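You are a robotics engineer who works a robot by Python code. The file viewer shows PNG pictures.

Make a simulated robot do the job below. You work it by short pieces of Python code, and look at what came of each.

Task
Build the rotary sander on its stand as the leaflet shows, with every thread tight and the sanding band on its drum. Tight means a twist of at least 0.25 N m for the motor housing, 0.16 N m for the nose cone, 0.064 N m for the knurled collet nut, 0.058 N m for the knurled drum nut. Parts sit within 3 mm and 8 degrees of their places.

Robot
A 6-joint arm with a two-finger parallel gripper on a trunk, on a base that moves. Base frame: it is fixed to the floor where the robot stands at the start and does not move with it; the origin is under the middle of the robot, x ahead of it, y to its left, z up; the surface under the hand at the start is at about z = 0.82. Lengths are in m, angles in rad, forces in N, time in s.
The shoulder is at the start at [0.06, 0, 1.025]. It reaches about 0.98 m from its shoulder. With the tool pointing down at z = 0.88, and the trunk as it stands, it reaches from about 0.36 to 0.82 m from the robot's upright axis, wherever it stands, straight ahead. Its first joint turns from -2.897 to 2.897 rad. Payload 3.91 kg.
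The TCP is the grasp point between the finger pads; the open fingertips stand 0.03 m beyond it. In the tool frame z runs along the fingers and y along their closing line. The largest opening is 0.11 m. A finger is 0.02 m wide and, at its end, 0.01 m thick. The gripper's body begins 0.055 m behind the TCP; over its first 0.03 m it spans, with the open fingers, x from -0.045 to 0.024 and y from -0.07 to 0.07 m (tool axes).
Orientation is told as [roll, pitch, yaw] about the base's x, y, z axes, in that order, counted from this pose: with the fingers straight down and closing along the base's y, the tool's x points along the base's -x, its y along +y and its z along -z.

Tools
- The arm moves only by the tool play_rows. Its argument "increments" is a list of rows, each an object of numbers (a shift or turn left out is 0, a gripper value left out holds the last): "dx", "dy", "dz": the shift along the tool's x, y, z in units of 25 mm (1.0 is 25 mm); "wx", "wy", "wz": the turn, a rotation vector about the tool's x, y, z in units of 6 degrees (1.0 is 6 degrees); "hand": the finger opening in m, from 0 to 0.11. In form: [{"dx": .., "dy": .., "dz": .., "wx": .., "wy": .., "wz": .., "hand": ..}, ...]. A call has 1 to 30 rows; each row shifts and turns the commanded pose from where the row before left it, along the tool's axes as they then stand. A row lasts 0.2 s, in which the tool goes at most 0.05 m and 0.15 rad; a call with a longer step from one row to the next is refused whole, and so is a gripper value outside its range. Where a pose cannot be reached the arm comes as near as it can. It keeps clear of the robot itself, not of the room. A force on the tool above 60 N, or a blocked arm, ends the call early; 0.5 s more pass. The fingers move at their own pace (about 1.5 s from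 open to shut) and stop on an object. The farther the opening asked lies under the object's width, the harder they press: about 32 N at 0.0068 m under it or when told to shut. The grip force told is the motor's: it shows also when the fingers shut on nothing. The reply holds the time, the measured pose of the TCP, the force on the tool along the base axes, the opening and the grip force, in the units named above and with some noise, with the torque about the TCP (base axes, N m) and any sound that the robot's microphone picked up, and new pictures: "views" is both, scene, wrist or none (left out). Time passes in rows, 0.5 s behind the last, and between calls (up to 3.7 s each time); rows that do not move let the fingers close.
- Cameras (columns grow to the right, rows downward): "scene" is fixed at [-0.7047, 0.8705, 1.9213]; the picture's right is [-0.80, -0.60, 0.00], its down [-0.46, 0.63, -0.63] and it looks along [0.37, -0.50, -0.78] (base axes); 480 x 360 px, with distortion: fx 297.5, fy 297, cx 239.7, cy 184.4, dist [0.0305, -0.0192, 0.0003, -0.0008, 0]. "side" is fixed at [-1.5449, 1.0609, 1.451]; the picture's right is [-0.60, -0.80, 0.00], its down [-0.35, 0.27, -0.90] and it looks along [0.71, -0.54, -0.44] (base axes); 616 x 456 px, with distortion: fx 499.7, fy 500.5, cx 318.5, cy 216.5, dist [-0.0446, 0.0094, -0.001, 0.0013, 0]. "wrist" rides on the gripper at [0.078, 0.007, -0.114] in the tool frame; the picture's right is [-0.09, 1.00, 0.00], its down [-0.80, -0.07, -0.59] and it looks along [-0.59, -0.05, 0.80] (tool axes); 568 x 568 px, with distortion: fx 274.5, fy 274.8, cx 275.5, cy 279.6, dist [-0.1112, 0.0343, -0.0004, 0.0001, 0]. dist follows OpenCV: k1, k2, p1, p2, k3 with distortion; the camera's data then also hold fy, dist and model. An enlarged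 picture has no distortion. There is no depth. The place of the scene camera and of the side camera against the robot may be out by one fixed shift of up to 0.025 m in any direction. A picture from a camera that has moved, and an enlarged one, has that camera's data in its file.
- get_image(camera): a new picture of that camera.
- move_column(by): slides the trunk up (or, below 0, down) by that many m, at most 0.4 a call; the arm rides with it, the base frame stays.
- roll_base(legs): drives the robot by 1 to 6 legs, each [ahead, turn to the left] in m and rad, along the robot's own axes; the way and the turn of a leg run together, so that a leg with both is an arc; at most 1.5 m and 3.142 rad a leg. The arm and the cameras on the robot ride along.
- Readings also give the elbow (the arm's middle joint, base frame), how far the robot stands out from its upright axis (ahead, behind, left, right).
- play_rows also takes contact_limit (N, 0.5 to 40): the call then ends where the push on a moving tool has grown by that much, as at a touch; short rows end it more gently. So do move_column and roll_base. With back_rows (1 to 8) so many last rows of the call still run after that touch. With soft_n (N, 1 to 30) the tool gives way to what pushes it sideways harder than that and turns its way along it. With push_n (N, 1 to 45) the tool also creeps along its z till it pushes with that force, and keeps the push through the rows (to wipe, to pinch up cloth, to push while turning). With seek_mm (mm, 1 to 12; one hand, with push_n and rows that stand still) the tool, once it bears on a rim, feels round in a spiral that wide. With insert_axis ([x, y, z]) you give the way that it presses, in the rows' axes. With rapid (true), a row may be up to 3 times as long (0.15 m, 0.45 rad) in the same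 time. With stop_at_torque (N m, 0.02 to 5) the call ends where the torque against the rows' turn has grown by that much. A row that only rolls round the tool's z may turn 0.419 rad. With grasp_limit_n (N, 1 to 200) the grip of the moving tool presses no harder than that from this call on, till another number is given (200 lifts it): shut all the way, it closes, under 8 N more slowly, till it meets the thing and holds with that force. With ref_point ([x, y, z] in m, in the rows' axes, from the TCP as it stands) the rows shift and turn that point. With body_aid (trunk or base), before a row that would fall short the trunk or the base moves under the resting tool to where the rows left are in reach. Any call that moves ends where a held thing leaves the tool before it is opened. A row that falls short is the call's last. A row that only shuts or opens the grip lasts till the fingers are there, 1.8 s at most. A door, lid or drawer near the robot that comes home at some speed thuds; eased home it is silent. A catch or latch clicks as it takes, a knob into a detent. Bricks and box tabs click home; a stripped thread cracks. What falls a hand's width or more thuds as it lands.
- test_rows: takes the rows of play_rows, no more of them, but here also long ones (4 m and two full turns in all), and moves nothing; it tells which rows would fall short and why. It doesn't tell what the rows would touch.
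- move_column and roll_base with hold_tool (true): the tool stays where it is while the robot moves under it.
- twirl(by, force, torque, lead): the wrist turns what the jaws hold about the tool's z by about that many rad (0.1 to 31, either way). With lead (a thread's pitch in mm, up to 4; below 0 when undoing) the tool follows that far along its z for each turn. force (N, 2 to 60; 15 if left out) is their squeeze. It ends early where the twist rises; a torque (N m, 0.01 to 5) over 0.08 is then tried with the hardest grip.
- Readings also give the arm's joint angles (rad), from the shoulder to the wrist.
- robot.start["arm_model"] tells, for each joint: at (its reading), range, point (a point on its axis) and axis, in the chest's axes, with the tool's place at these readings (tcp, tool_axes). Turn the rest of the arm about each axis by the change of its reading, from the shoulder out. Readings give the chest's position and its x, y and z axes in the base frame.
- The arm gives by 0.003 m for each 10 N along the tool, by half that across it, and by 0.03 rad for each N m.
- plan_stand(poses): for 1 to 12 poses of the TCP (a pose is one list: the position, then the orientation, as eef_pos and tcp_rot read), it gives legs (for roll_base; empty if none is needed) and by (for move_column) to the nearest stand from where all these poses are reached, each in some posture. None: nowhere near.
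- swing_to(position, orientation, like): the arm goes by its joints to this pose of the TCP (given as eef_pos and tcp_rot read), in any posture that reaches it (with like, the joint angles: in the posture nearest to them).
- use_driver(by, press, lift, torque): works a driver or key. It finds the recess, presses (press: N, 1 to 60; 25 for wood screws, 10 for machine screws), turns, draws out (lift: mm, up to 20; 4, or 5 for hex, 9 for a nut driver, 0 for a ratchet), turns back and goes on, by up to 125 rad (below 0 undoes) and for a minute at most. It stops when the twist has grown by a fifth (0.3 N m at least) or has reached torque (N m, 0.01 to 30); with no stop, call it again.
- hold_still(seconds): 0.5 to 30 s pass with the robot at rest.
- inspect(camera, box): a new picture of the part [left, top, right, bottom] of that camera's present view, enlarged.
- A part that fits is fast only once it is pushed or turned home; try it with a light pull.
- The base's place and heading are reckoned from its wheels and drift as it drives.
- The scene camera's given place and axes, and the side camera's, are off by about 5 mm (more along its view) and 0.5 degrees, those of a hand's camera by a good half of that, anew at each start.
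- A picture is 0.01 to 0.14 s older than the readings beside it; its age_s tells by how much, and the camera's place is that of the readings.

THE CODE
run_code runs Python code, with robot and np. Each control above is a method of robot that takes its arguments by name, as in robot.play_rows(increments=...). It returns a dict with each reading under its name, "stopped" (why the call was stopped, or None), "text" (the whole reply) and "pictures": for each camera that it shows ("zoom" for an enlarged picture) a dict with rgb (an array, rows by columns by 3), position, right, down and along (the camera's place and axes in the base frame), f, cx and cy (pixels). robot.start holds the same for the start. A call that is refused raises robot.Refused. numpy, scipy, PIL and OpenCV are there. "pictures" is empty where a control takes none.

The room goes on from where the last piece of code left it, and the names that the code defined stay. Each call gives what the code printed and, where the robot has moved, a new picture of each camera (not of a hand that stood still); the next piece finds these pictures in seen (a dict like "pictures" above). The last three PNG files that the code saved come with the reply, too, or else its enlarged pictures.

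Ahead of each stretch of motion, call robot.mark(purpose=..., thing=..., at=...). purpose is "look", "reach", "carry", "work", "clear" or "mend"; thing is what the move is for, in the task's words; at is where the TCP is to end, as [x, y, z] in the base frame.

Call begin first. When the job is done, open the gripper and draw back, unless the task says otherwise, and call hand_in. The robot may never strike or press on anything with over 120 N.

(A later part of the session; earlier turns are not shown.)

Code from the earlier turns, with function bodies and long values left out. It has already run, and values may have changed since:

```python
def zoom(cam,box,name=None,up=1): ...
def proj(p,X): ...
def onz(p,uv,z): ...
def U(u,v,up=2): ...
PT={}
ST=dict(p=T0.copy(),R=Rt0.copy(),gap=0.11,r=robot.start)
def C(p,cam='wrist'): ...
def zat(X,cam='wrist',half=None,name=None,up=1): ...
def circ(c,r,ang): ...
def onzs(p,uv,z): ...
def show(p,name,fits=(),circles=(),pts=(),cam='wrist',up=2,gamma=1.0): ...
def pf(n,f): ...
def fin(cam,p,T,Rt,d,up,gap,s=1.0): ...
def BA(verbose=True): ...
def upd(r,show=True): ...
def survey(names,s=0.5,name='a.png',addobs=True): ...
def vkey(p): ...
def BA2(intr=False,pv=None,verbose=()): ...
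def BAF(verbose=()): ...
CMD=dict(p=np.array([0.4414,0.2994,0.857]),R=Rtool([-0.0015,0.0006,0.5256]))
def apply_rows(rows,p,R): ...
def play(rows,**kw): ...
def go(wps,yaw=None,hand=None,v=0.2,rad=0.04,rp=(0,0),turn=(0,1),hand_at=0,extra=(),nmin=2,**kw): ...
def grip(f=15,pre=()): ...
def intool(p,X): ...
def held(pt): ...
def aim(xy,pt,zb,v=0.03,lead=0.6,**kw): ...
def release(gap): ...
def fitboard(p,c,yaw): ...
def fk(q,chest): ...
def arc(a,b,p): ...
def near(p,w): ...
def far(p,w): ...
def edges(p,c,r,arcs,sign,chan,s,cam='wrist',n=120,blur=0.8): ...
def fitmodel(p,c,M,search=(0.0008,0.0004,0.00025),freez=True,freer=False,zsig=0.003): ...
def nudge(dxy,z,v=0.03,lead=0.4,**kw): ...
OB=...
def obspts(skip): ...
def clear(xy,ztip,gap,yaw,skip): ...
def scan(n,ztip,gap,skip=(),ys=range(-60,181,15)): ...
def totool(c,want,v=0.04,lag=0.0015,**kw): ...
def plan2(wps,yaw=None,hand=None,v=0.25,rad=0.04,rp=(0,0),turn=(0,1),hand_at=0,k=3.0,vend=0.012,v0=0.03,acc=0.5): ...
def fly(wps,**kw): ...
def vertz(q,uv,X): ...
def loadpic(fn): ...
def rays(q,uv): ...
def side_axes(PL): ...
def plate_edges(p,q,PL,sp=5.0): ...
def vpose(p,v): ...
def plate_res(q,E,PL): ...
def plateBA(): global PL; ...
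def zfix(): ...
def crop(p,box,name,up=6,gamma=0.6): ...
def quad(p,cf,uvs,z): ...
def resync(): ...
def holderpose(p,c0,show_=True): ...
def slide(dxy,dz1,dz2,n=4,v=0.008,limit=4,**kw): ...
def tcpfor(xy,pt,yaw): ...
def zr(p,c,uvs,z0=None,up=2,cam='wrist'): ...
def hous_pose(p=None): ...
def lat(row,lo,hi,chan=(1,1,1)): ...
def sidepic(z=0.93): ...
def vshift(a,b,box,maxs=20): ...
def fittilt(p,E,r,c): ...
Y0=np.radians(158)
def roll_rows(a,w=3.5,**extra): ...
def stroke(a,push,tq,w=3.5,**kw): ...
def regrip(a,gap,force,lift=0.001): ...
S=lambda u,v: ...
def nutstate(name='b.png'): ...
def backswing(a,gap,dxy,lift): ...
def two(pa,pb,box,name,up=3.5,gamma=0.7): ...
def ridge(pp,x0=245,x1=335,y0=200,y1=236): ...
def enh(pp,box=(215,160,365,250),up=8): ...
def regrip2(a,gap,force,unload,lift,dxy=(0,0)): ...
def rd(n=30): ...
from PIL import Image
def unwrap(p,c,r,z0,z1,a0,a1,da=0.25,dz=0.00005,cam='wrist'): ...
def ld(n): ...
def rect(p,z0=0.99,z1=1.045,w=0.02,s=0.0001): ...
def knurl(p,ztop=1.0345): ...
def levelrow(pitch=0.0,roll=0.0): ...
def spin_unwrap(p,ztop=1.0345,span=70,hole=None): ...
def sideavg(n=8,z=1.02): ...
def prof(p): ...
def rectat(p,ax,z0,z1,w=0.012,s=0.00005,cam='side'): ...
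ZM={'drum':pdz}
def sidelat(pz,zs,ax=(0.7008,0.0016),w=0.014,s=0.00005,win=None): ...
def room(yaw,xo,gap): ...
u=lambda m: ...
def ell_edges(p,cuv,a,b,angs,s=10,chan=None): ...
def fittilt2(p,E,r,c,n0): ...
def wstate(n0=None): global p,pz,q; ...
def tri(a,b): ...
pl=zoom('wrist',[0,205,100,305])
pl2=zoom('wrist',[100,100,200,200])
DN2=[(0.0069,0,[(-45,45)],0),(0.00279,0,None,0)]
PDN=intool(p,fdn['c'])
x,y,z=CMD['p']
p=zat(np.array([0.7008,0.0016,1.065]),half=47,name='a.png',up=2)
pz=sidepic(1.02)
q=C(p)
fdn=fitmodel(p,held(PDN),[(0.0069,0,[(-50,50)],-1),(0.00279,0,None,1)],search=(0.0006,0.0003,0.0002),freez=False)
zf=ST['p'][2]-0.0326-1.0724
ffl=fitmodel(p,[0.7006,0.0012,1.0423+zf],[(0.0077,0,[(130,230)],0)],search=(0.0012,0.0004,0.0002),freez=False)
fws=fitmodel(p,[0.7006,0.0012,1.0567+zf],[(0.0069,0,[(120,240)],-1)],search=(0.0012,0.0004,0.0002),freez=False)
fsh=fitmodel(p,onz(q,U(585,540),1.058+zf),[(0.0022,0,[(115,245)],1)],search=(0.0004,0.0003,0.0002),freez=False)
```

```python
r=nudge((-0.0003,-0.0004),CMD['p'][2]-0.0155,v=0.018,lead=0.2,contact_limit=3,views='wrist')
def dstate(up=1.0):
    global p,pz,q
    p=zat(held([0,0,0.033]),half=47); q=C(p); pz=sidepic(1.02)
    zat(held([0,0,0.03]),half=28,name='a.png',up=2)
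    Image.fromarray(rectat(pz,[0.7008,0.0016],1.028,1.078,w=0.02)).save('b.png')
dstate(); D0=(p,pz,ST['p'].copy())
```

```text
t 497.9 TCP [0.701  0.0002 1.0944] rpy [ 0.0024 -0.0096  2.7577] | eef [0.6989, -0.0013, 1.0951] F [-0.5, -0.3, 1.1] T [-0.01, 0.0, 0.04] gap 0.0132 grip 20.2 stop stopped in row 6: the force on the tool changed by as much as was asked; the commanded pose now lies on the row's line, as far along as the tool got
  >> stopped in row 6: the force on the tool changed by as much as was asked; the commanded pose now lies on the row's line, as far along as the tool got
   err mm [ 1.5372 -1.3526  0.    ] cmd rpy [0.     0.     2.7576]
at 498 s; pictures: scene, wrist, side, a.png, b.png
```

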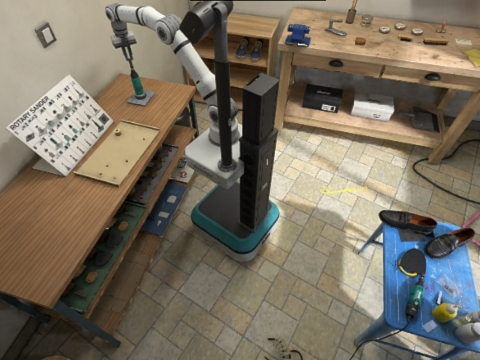

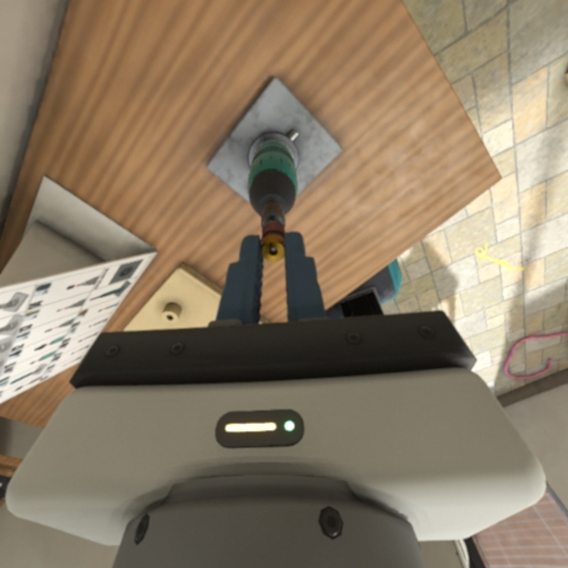

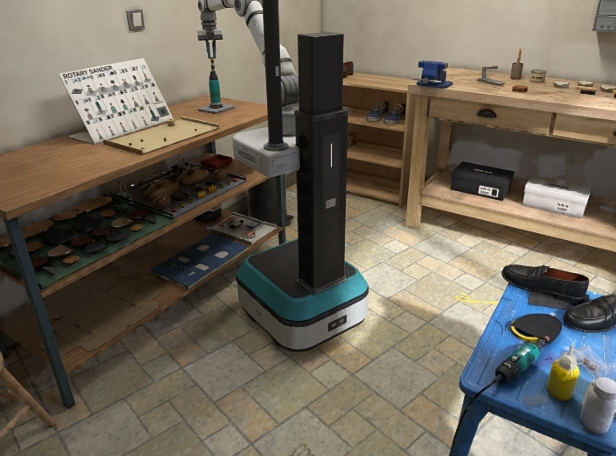

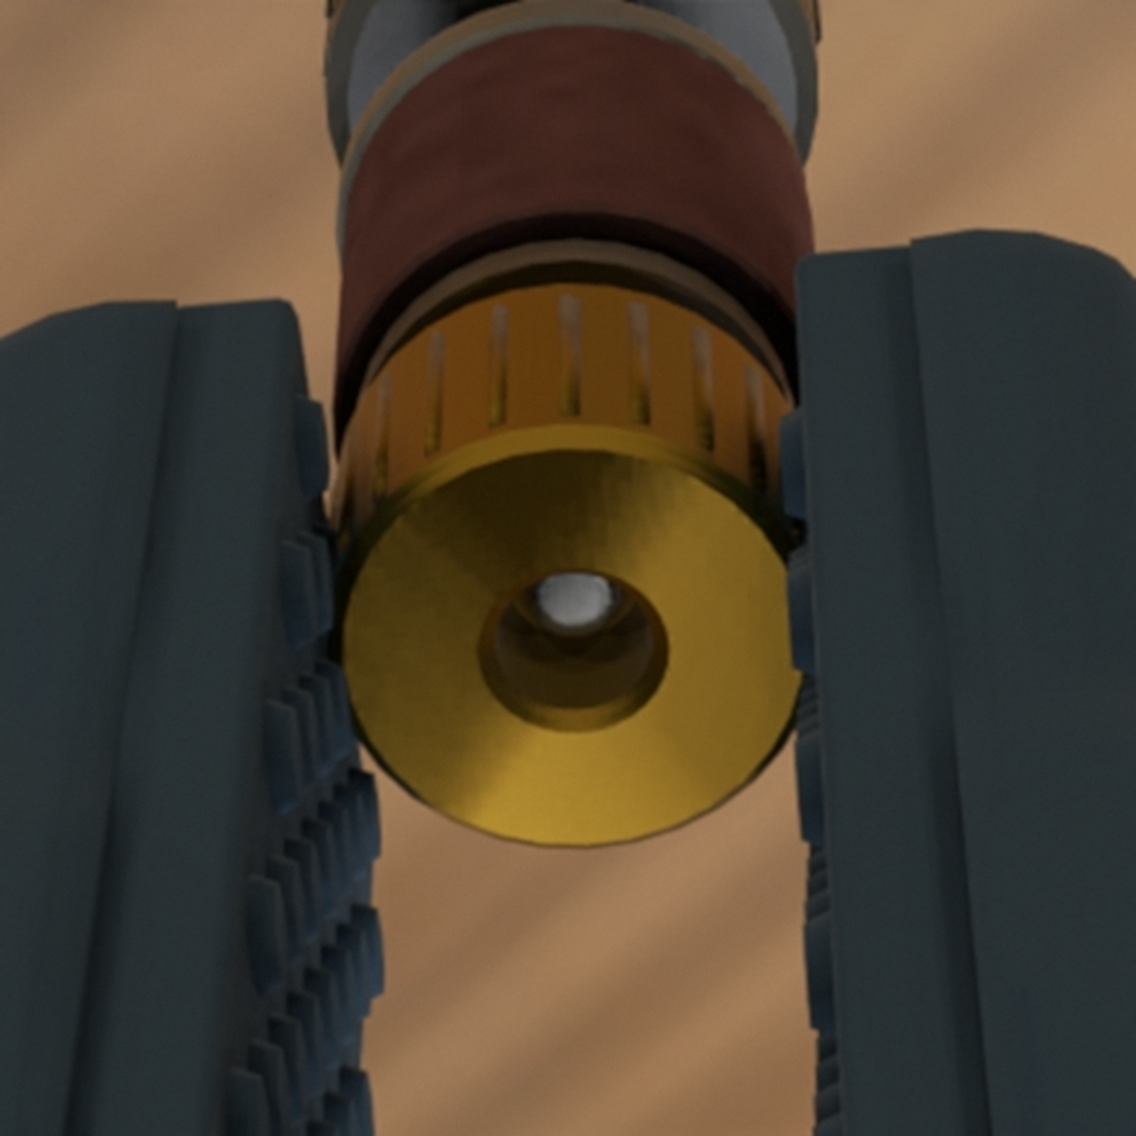

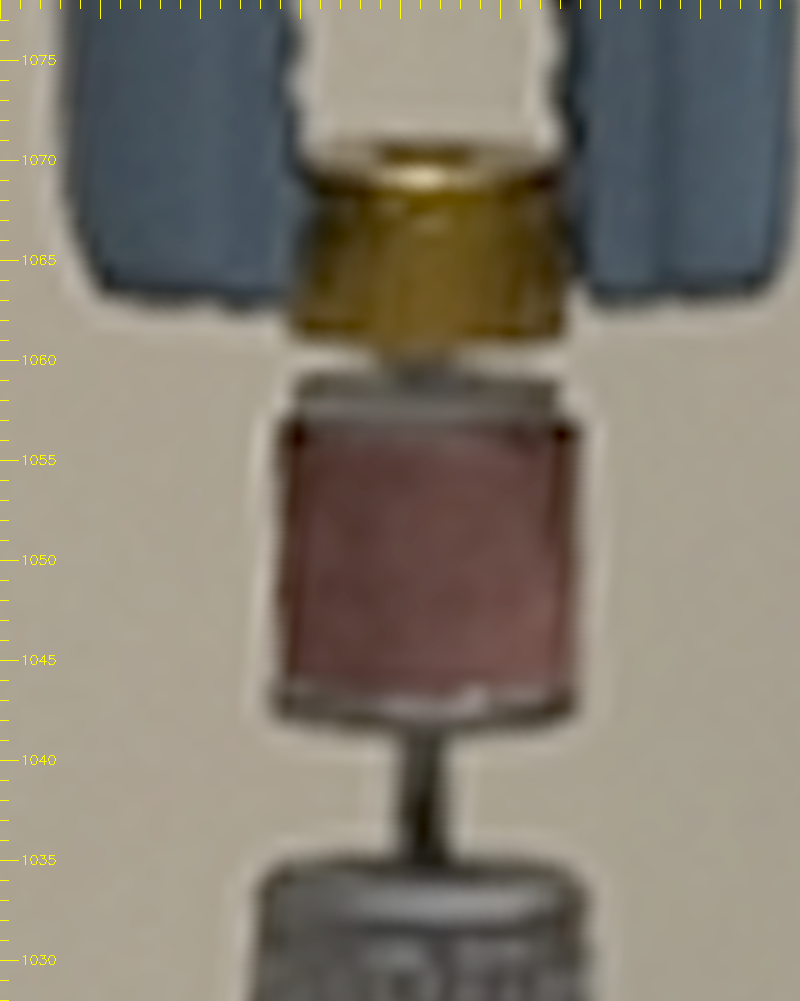

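```python
robot.mark(purpose='work',thing='knurled drum nut',at=[0.7008,0.0016,1.091])
r=stroke(5.5,7,0.12,w=3.5,grasp_limit_n=30,views='wrist')
dstate(); D1=(p,pz,ST['p'].copy())
```

```text
t 501.9 TCP [0.6987 0.0022 1.093 ] rpy [ 0.0005  0.001  -2.7411] | eef [0.6985, -0.0002, 1.0932] F [-0.6, 0.1, 8.9] T [-0.01, 0.0, 0.01] gap 0.0132 grip 19.6 stop None
at 502 s; pictures: scene, wrist, side, a.png, b.png
```

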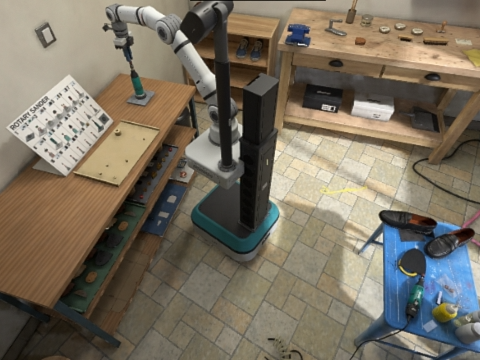

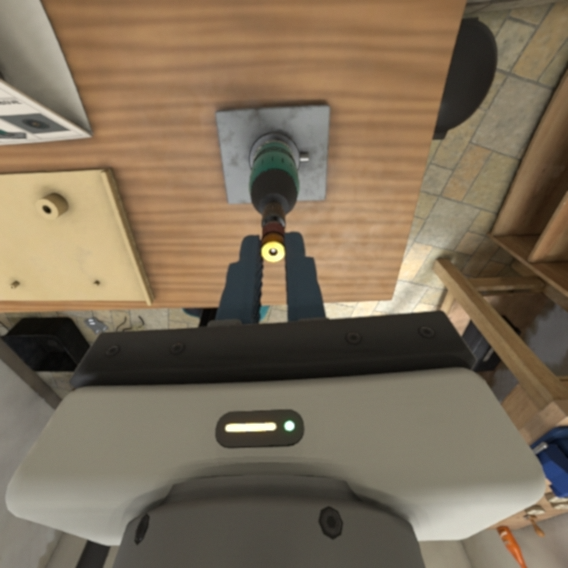

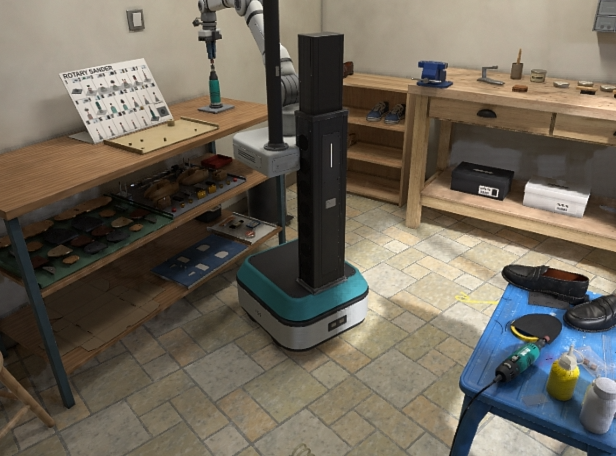

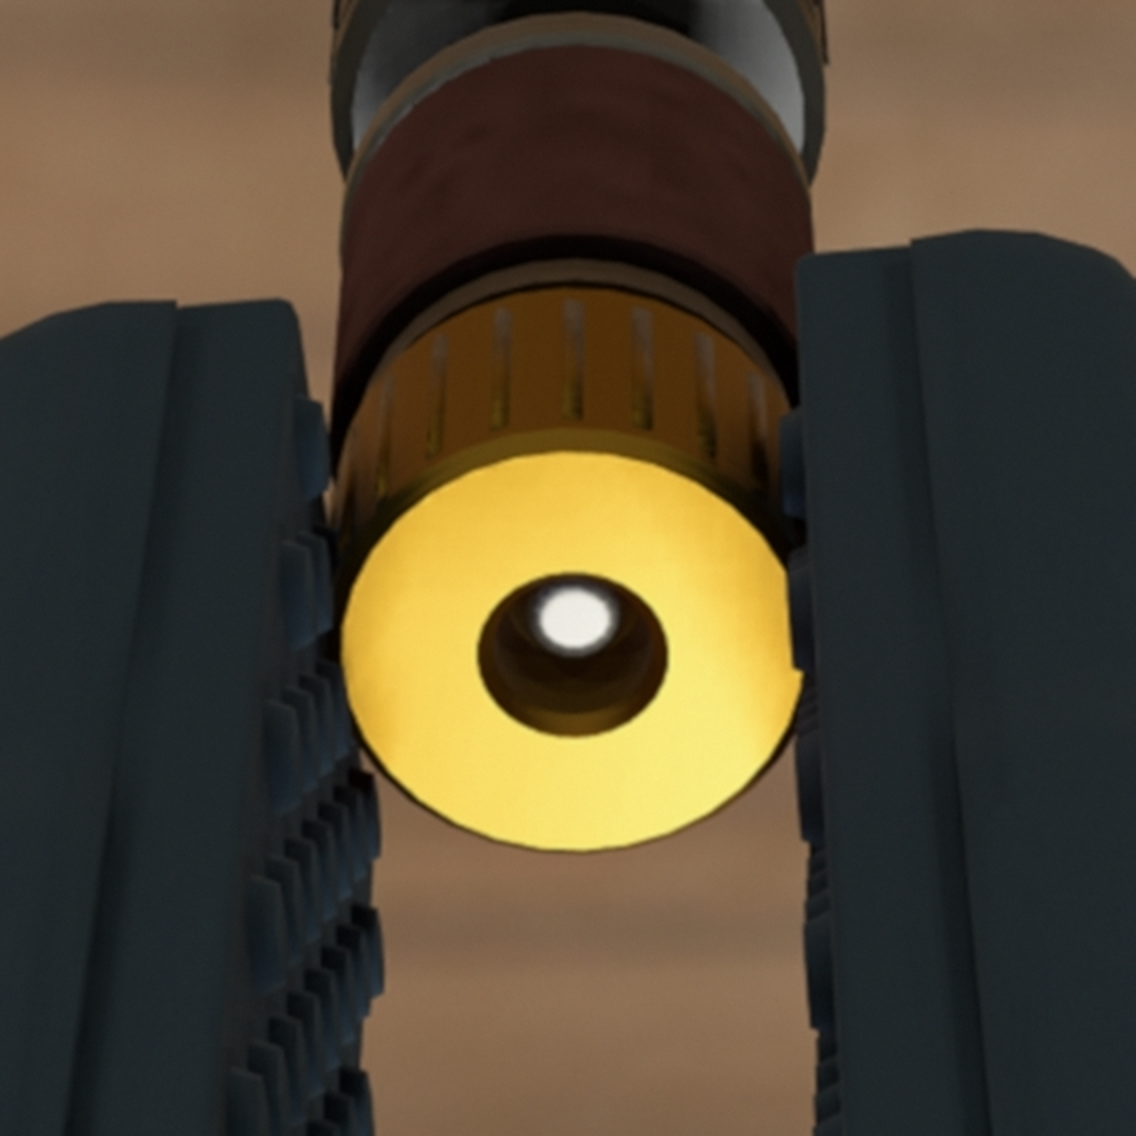

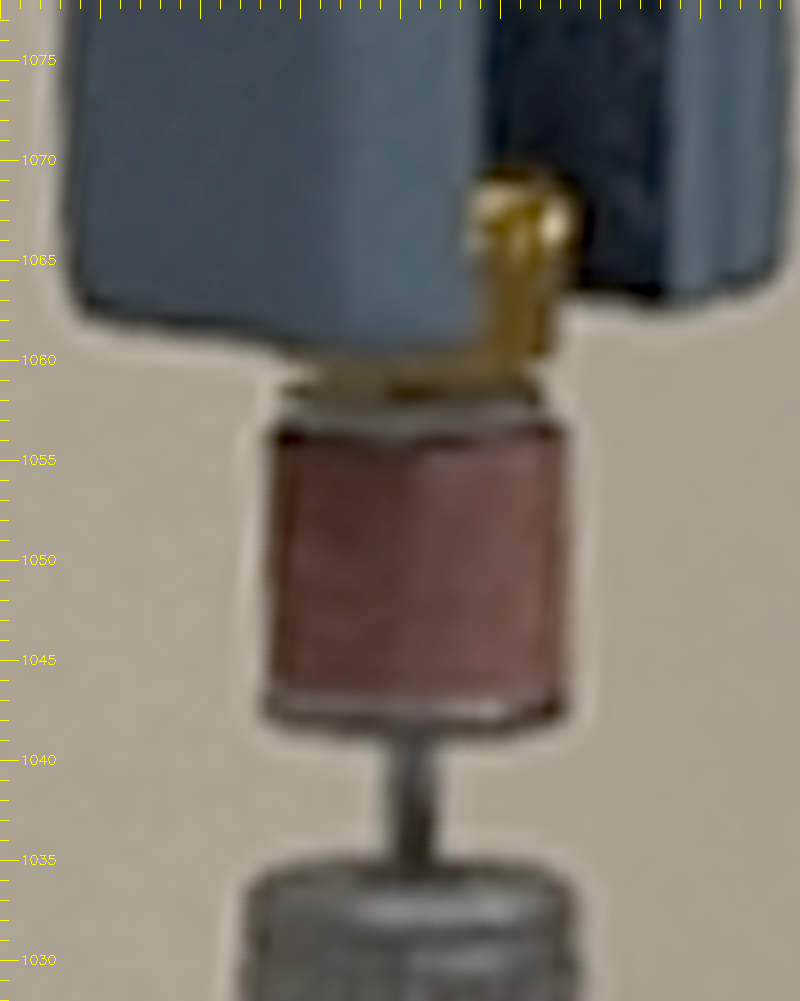

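```python
def depth(p,guess=None,name=None):
    q=C(p); c0=held([0.0005,0,0.0241]) if guess is None else guess
    f=fitmodel(p,c0,[(0.0069,0,[(-50,50)],0),(0.00279,0,None,0)],search=(0.0018,0.0005,0.0002),freez=False); c=f['c']
    g=p['rgb'].astype(float); uv=proj(q,c); yy,xx=np.mgrid[:g.shape[0],:g.shape[1]]
    m=np.hypot(xx-uv[0],(yy-uv[1]+4)/0.95)<25; w=g[...,2]*m; thr=0.6*w.max(); w=(w>thr)*1.0
    t=np.array([(xx*w).sum()/w.sum(),(yy*w).sum()/w.sum()]); dz=c[2]-vertz(q,t,c)
    print('tip below nut top mm %.2f'%(1000*dz),'blob px',w.sum())
    if name: show(p,name,fits=[f,dict(E=np.array([t]),uv=t)],up=2)
    return dz,f
depth(D1[0])
r=regrip2(5.498,0.0205,30,0.0032,0.0)
dstate(); depth(p); print('z',ST['p'][2])
r=stroke(5.498,7,0.12,w=3.5,views='wrist')
dstate(); D2=(p,pz,ST['p'].copy()); depth(p,name='c.png');
```

```text
fit [0.6992 0.0025 1.0689] tool [ 0.0005 -0.      0.0241] mad 0.066 frac [np.float64(1.0), np.float64(1.0)] 
tip below nut top mm 2.06 blob px 289.0
t 507.0 TCP [0.7019 0.0008 1.0933] rpy [ 0.0019 -0.0108  2.7551] | eef [0.7014, 0.0018, 1.0942] F [0.7, -0.1, 0.3] T [0.02, -0.02, -0.02] gap 0.0132 grip 31.8 stop None
  >> mean force: [0.03, -0.06, 0.08]
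   err mm [ 2.4307 -0.7658 -0.7875] cmd rpy [0.     0.     2.7556]
fit [0.7009 0.0013 1.0692] tool [-0.0008 -0.0001  0.0241] mad 0.012 frac [np.float64(0.68), np.float64(0.86)] 
tip below nut top mm 2.33 blob px 289.0
z 1.0933345831763825
t 511.0 TCP [0.6995 0.0001 1.0917] rpy [ 0.0008  0.0005 -2.7425] | eef [0.6995, -0.0002, 1.0908] F [0.4, -1.2, 6.3] T [0.06, 0.02, -0.01] gap 0.0132 grip 32.0 stop None
fit [ 0.6988 -0.0002  1.0676] tool [-0.0008 -0.0001  0.0241] mad 0.043 frac [np.float64(1.0), np.float64(1.0)] 
tip below nut top mm 1.19 blob px 298.0
at 511 s; pictures: scene, wrist, side, a.png, b.png, c.png
```

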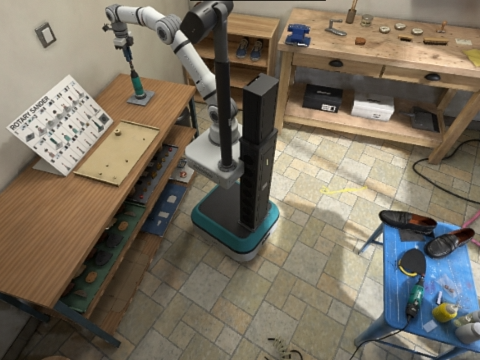

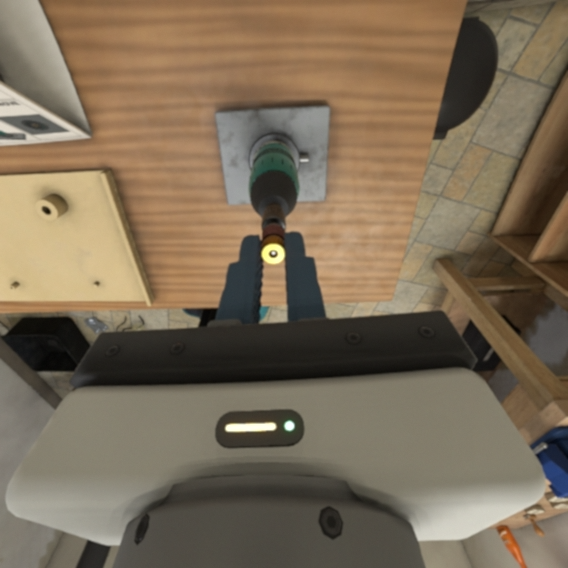

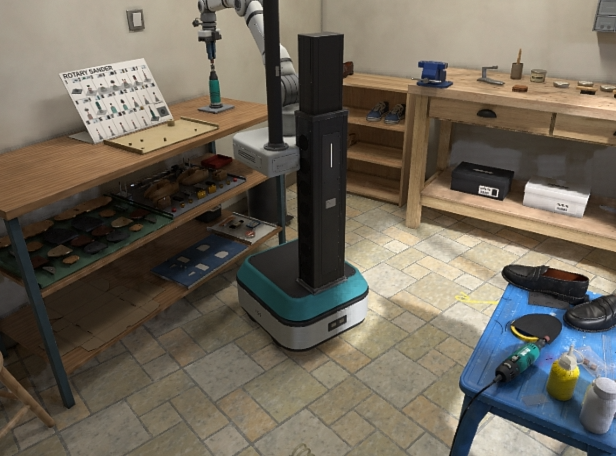

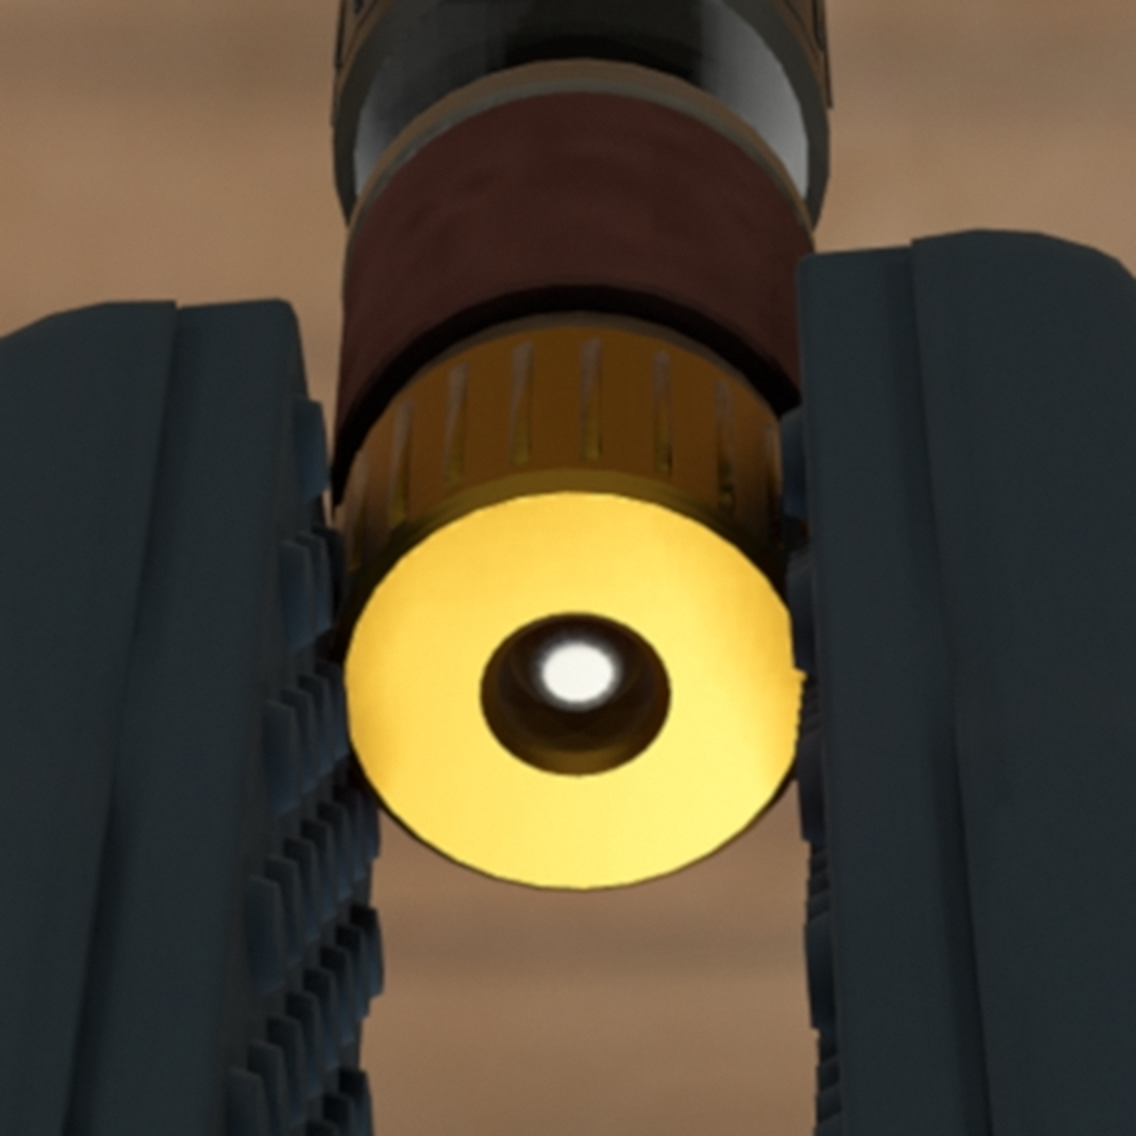

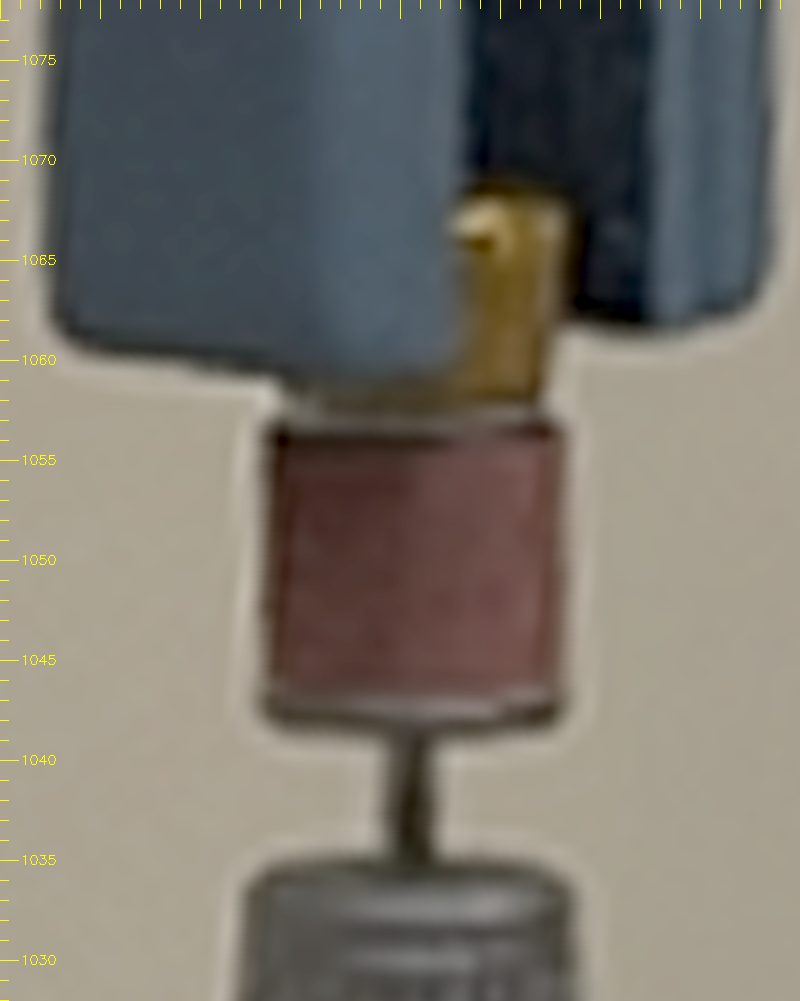

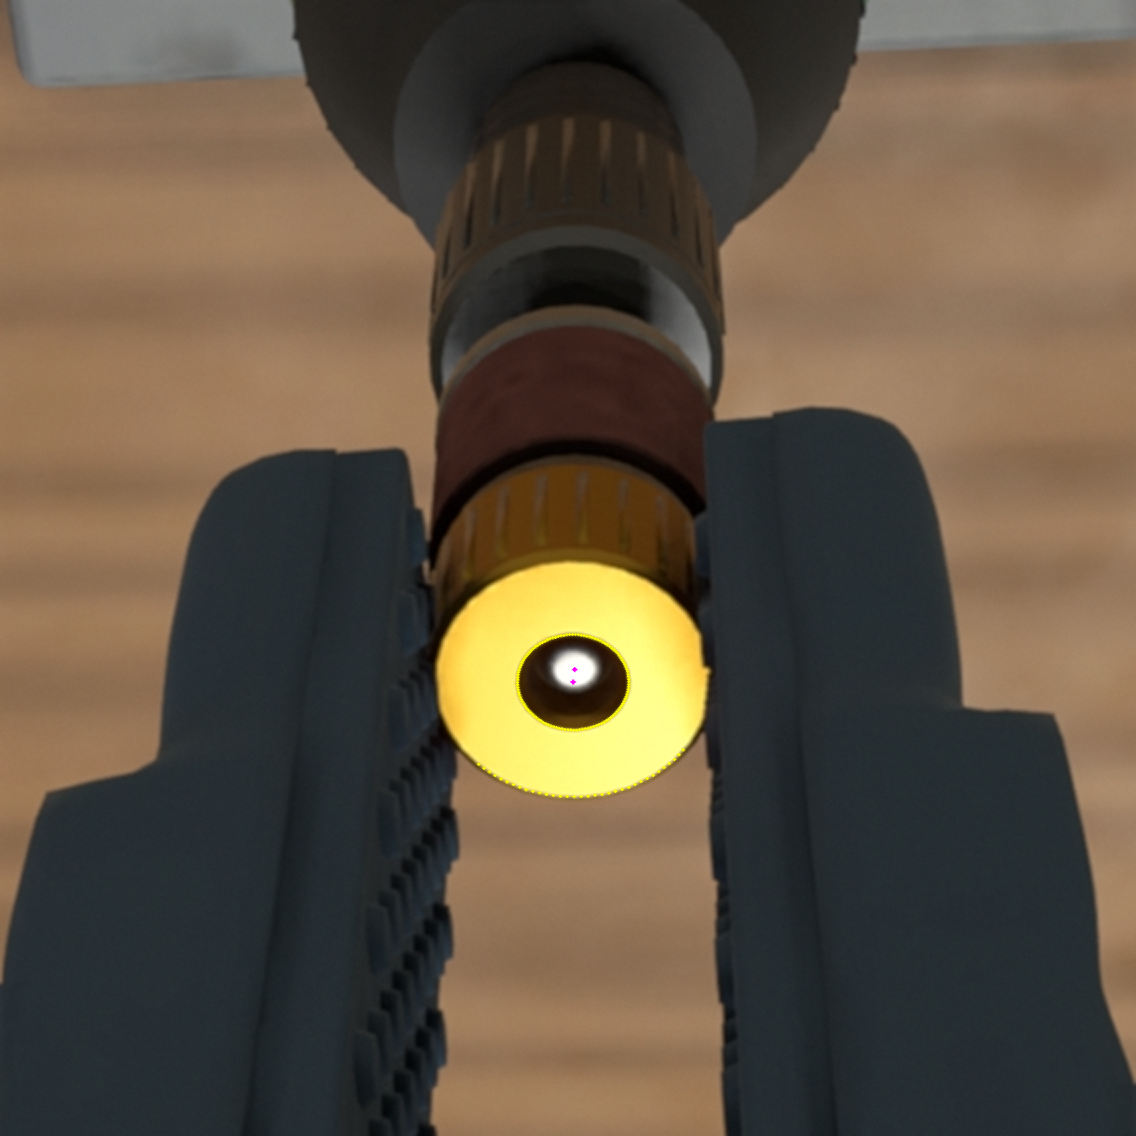

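```python
r=regrip2(5.498,0.0205,30,0.0026,0.0)
dstate(); depth(p); print('z',ST['p'][2]); D2b=(p,pz,ST['p'].copy())
Image.fromarray(rectat(pz,[0.7008,0.0016],1.028,1.078,w=0.02)).save('d.png')
r=stroke(5.498,7,0.12,w=3.5,views='wrist')
dstate(); D3=(p,pz,ST['p'].copy()); depth(p);
Image.fromarray(np.hstack([np.array(Image.open('d.png')),np.array(Image.open('b.png'))])).save('b.png')
```

```text
t 515.9 TCP [0.701  0.0017 1.0898] rpy [ 0.004  -0.005   2.7574] | eef [0.6991, 0.0007, 1.0889] F [-0.1, -0.4, -0.4] T [0.0, 0.01, 0.01] gap 0.0135 grip 31.9 stop None
  >> mean force: [0.0, -0.02, 0.23]
   err mm [ 1.4618  0.1023 -2.3894] cmd rpy [0.     0.     2.7556]
fit [0.7001 0.0001 1.0657] tool [-0.0001  0.0017  0.0241] mad 0.064 frac [np.float64(0.59), np.float64(0.59)] 
tip below nut top mm -0.90 blob px 245.0
z 1.089766978456133
t 519.9 TCP [0.7009 0.0016 1.0877] rpy [-0.0063 -0.007  -2.7467] | eef [0.7003, 0.0002, 1.0867] F [-0.5, 0.6, 5.9] T [0.08, 0.02, 0.03] gap 0.0136 grip 31.9 stop None
fit [0.7023 0.002  1.0636] tool [0.0016 0.0003 0.0241] mad 0.071 frac [np.float64(0.56), np.float64(0.57)] 
tip below nut top mm 0.38 blob px 1312.0
at 520 s; pictures: scene, wrist, side, d.png, a.png, b.png
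```

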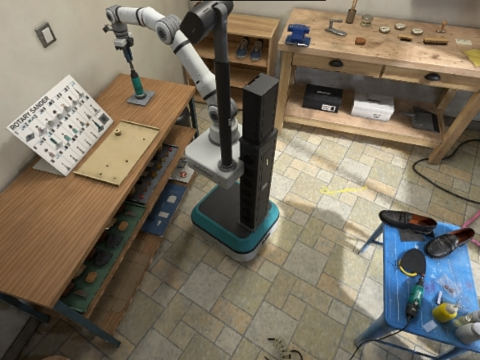

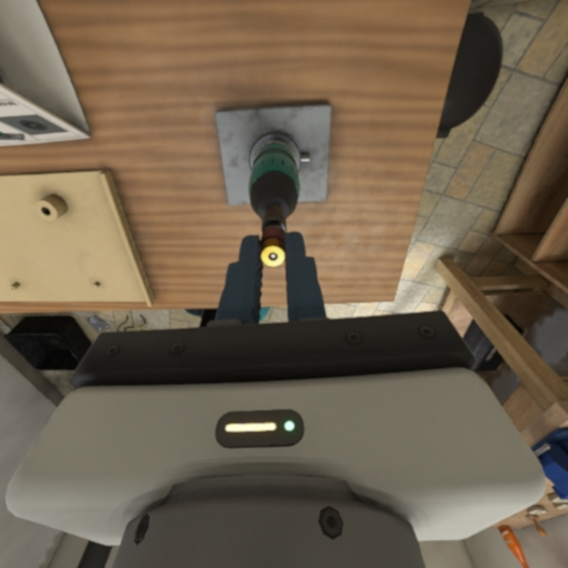

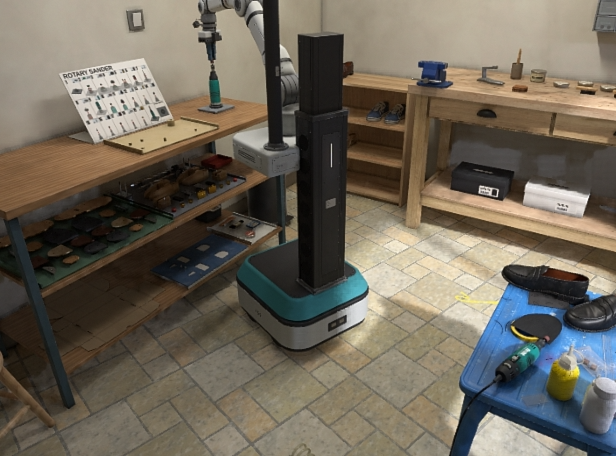

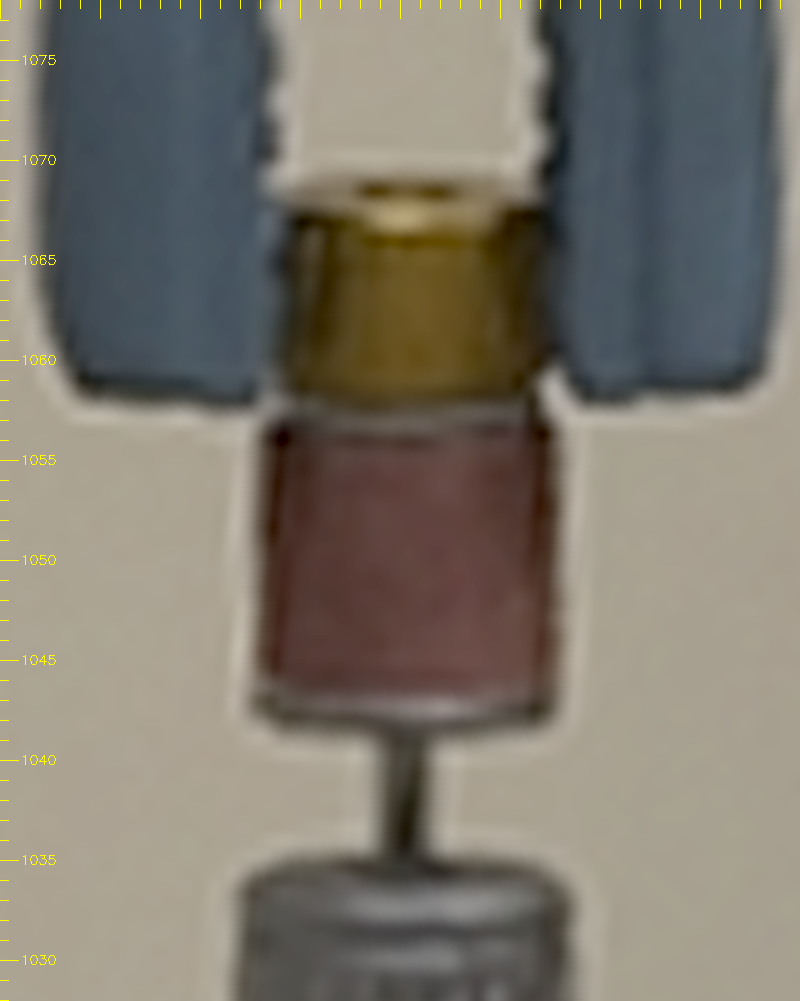

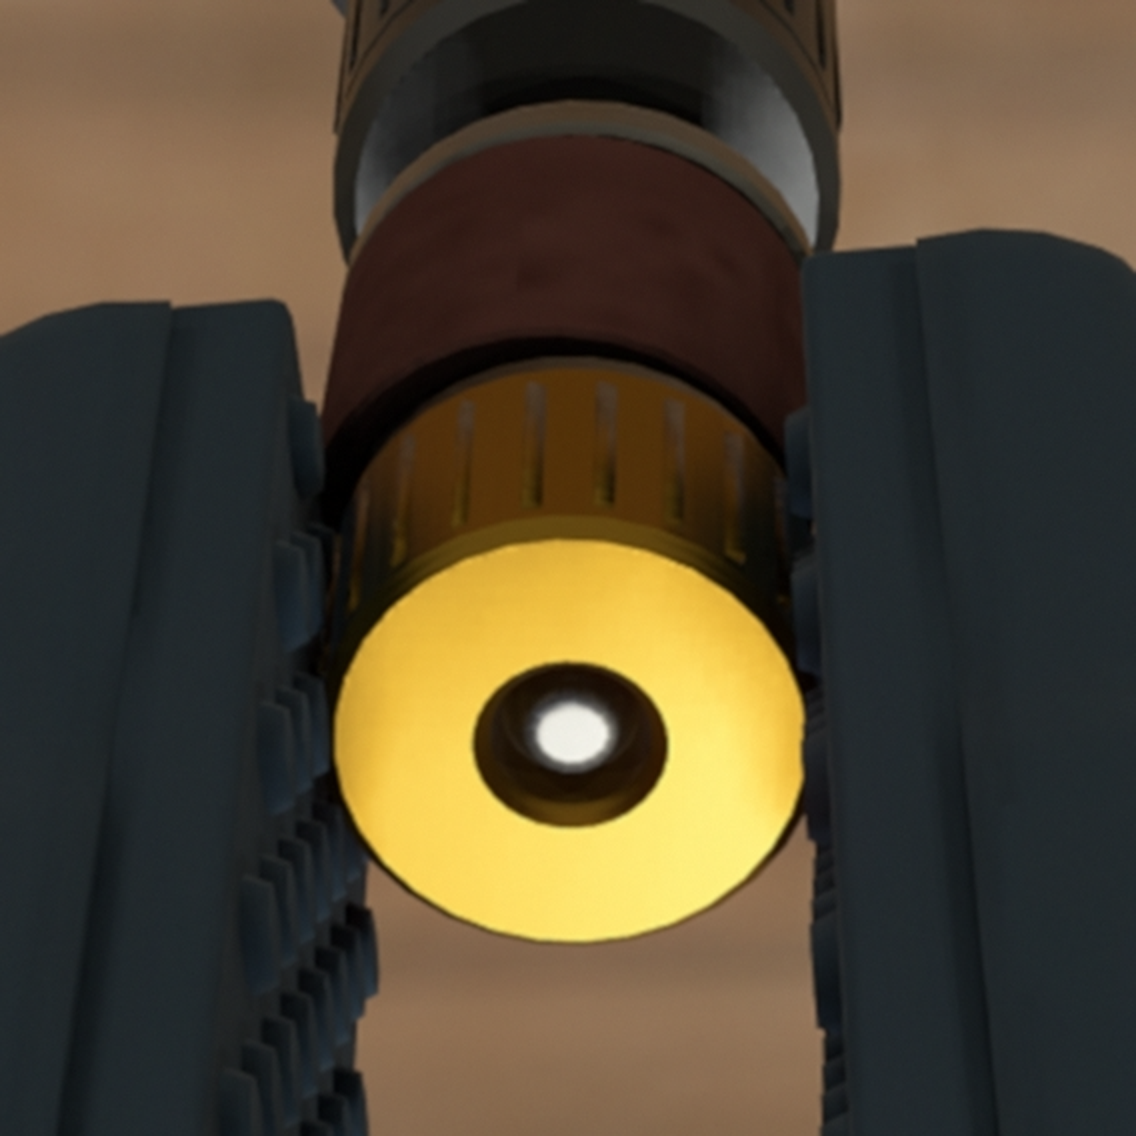

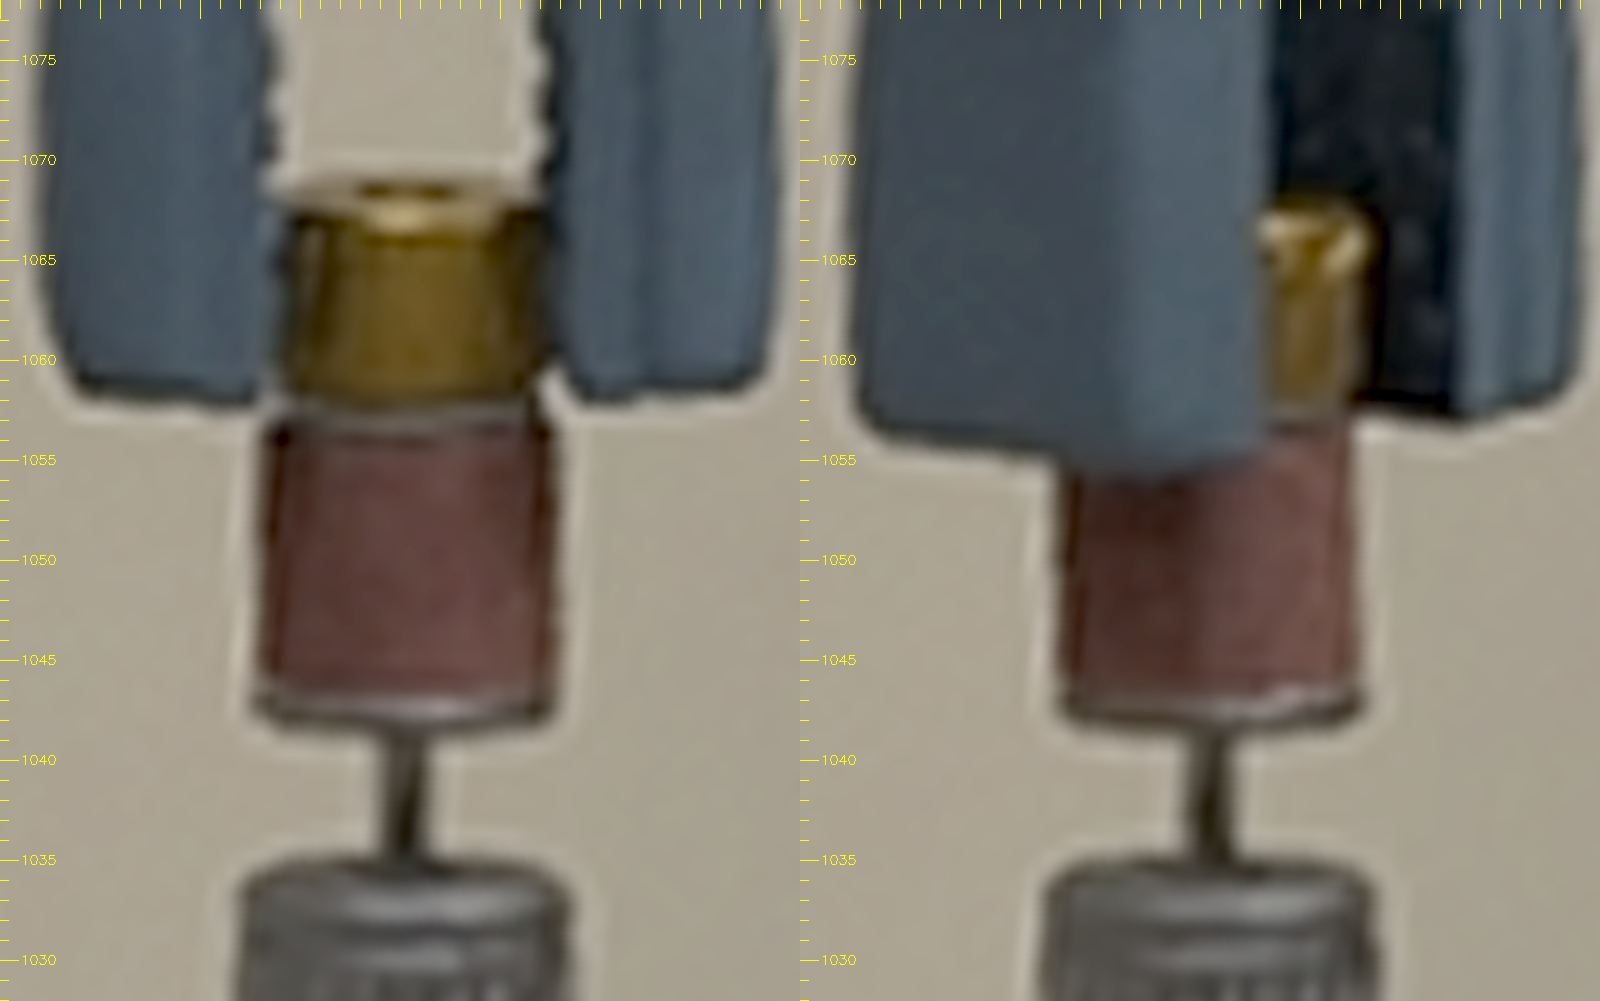

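```python
rr=roll_rows(-(5.498-2*1.4*np.radians(6)),3.95)
rr[0]['hand']=0.0052
rows=[dict(dz=-u(0.0022)),dict(dz=-u(0.0023)),dict(hand=0.0205),dict(dz=-u(0.008),wz=-1.4),dict(dz=-u(0.007),wz=-1.4),]+[dict(wz=rr[0]['wz'])]+[dict(rr[1],hand=0.0052)]+rr[2:]
r=play(rows,views='wrist')
def tstate(zt=1.067):
    global p,pz,q
    p=zat(held([0,0,0.04]),half=47); q=C(p); pz=sidepic(1.02)
    zat(held([0,0,0.036]),half=30,name='a.png',up=2)
    Image.fromarray(rectat(pz,[0.7008,0.0016],1.0,1.076,w=0.02,s=0.00007)).save('b.png')
    sidelat(pz,[(1.060,1.064,0.0074),(1.047,1.053,0.0076),(1.036,1.040,0.0015),(1.020,1.028,0.0085),(0.997,1.001,0.0122)],w=0.017)
    ffl=fitmodel(p,[0.7006,0.0012,1.0423+zfix()],[(0.0077,0,[(135,225)],0)],search=(0.002,0.0004,0.0002),freez=False)
    return ffl
ffl=tstate(); T0=(p,pz,ST['p'].copy())
```

```text
t 524.9 TCP [ 0.7    -0.0005  1.1026] rpy [ 0.0029 -0.0052  2.7539] | eef [0.6988, -0.0013, 1.1022] F [-0.2, -0.3, 0.4] T [0.02, 0.0, 0.0] gap 0.0048 grip 0.1 stop None
   err mm [ 0.5172 -2.1226 -2.503 ] cmd rpy [0.     0.     2.7556]
side lateral (centre, width) mm [(np.float64(0.41), np.float64(14.53)), (np.float64(0.36), np.float64(15.35)), (np.float64(0.38), np.float64(2.68)), (np.float64(0.4), np.float64(17.25)), (np.float64(-0.11), np.float64(24.86))] n [-0.4311 -0.9023]
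fit [0.701  0.0018 1.0427] tool [ 0.0003 -0.0027  0.0599] mad 0.057 frac [np.float64(0.53)]
at 525 s; pictures: scene, wrist, side, a.png, b.png
```

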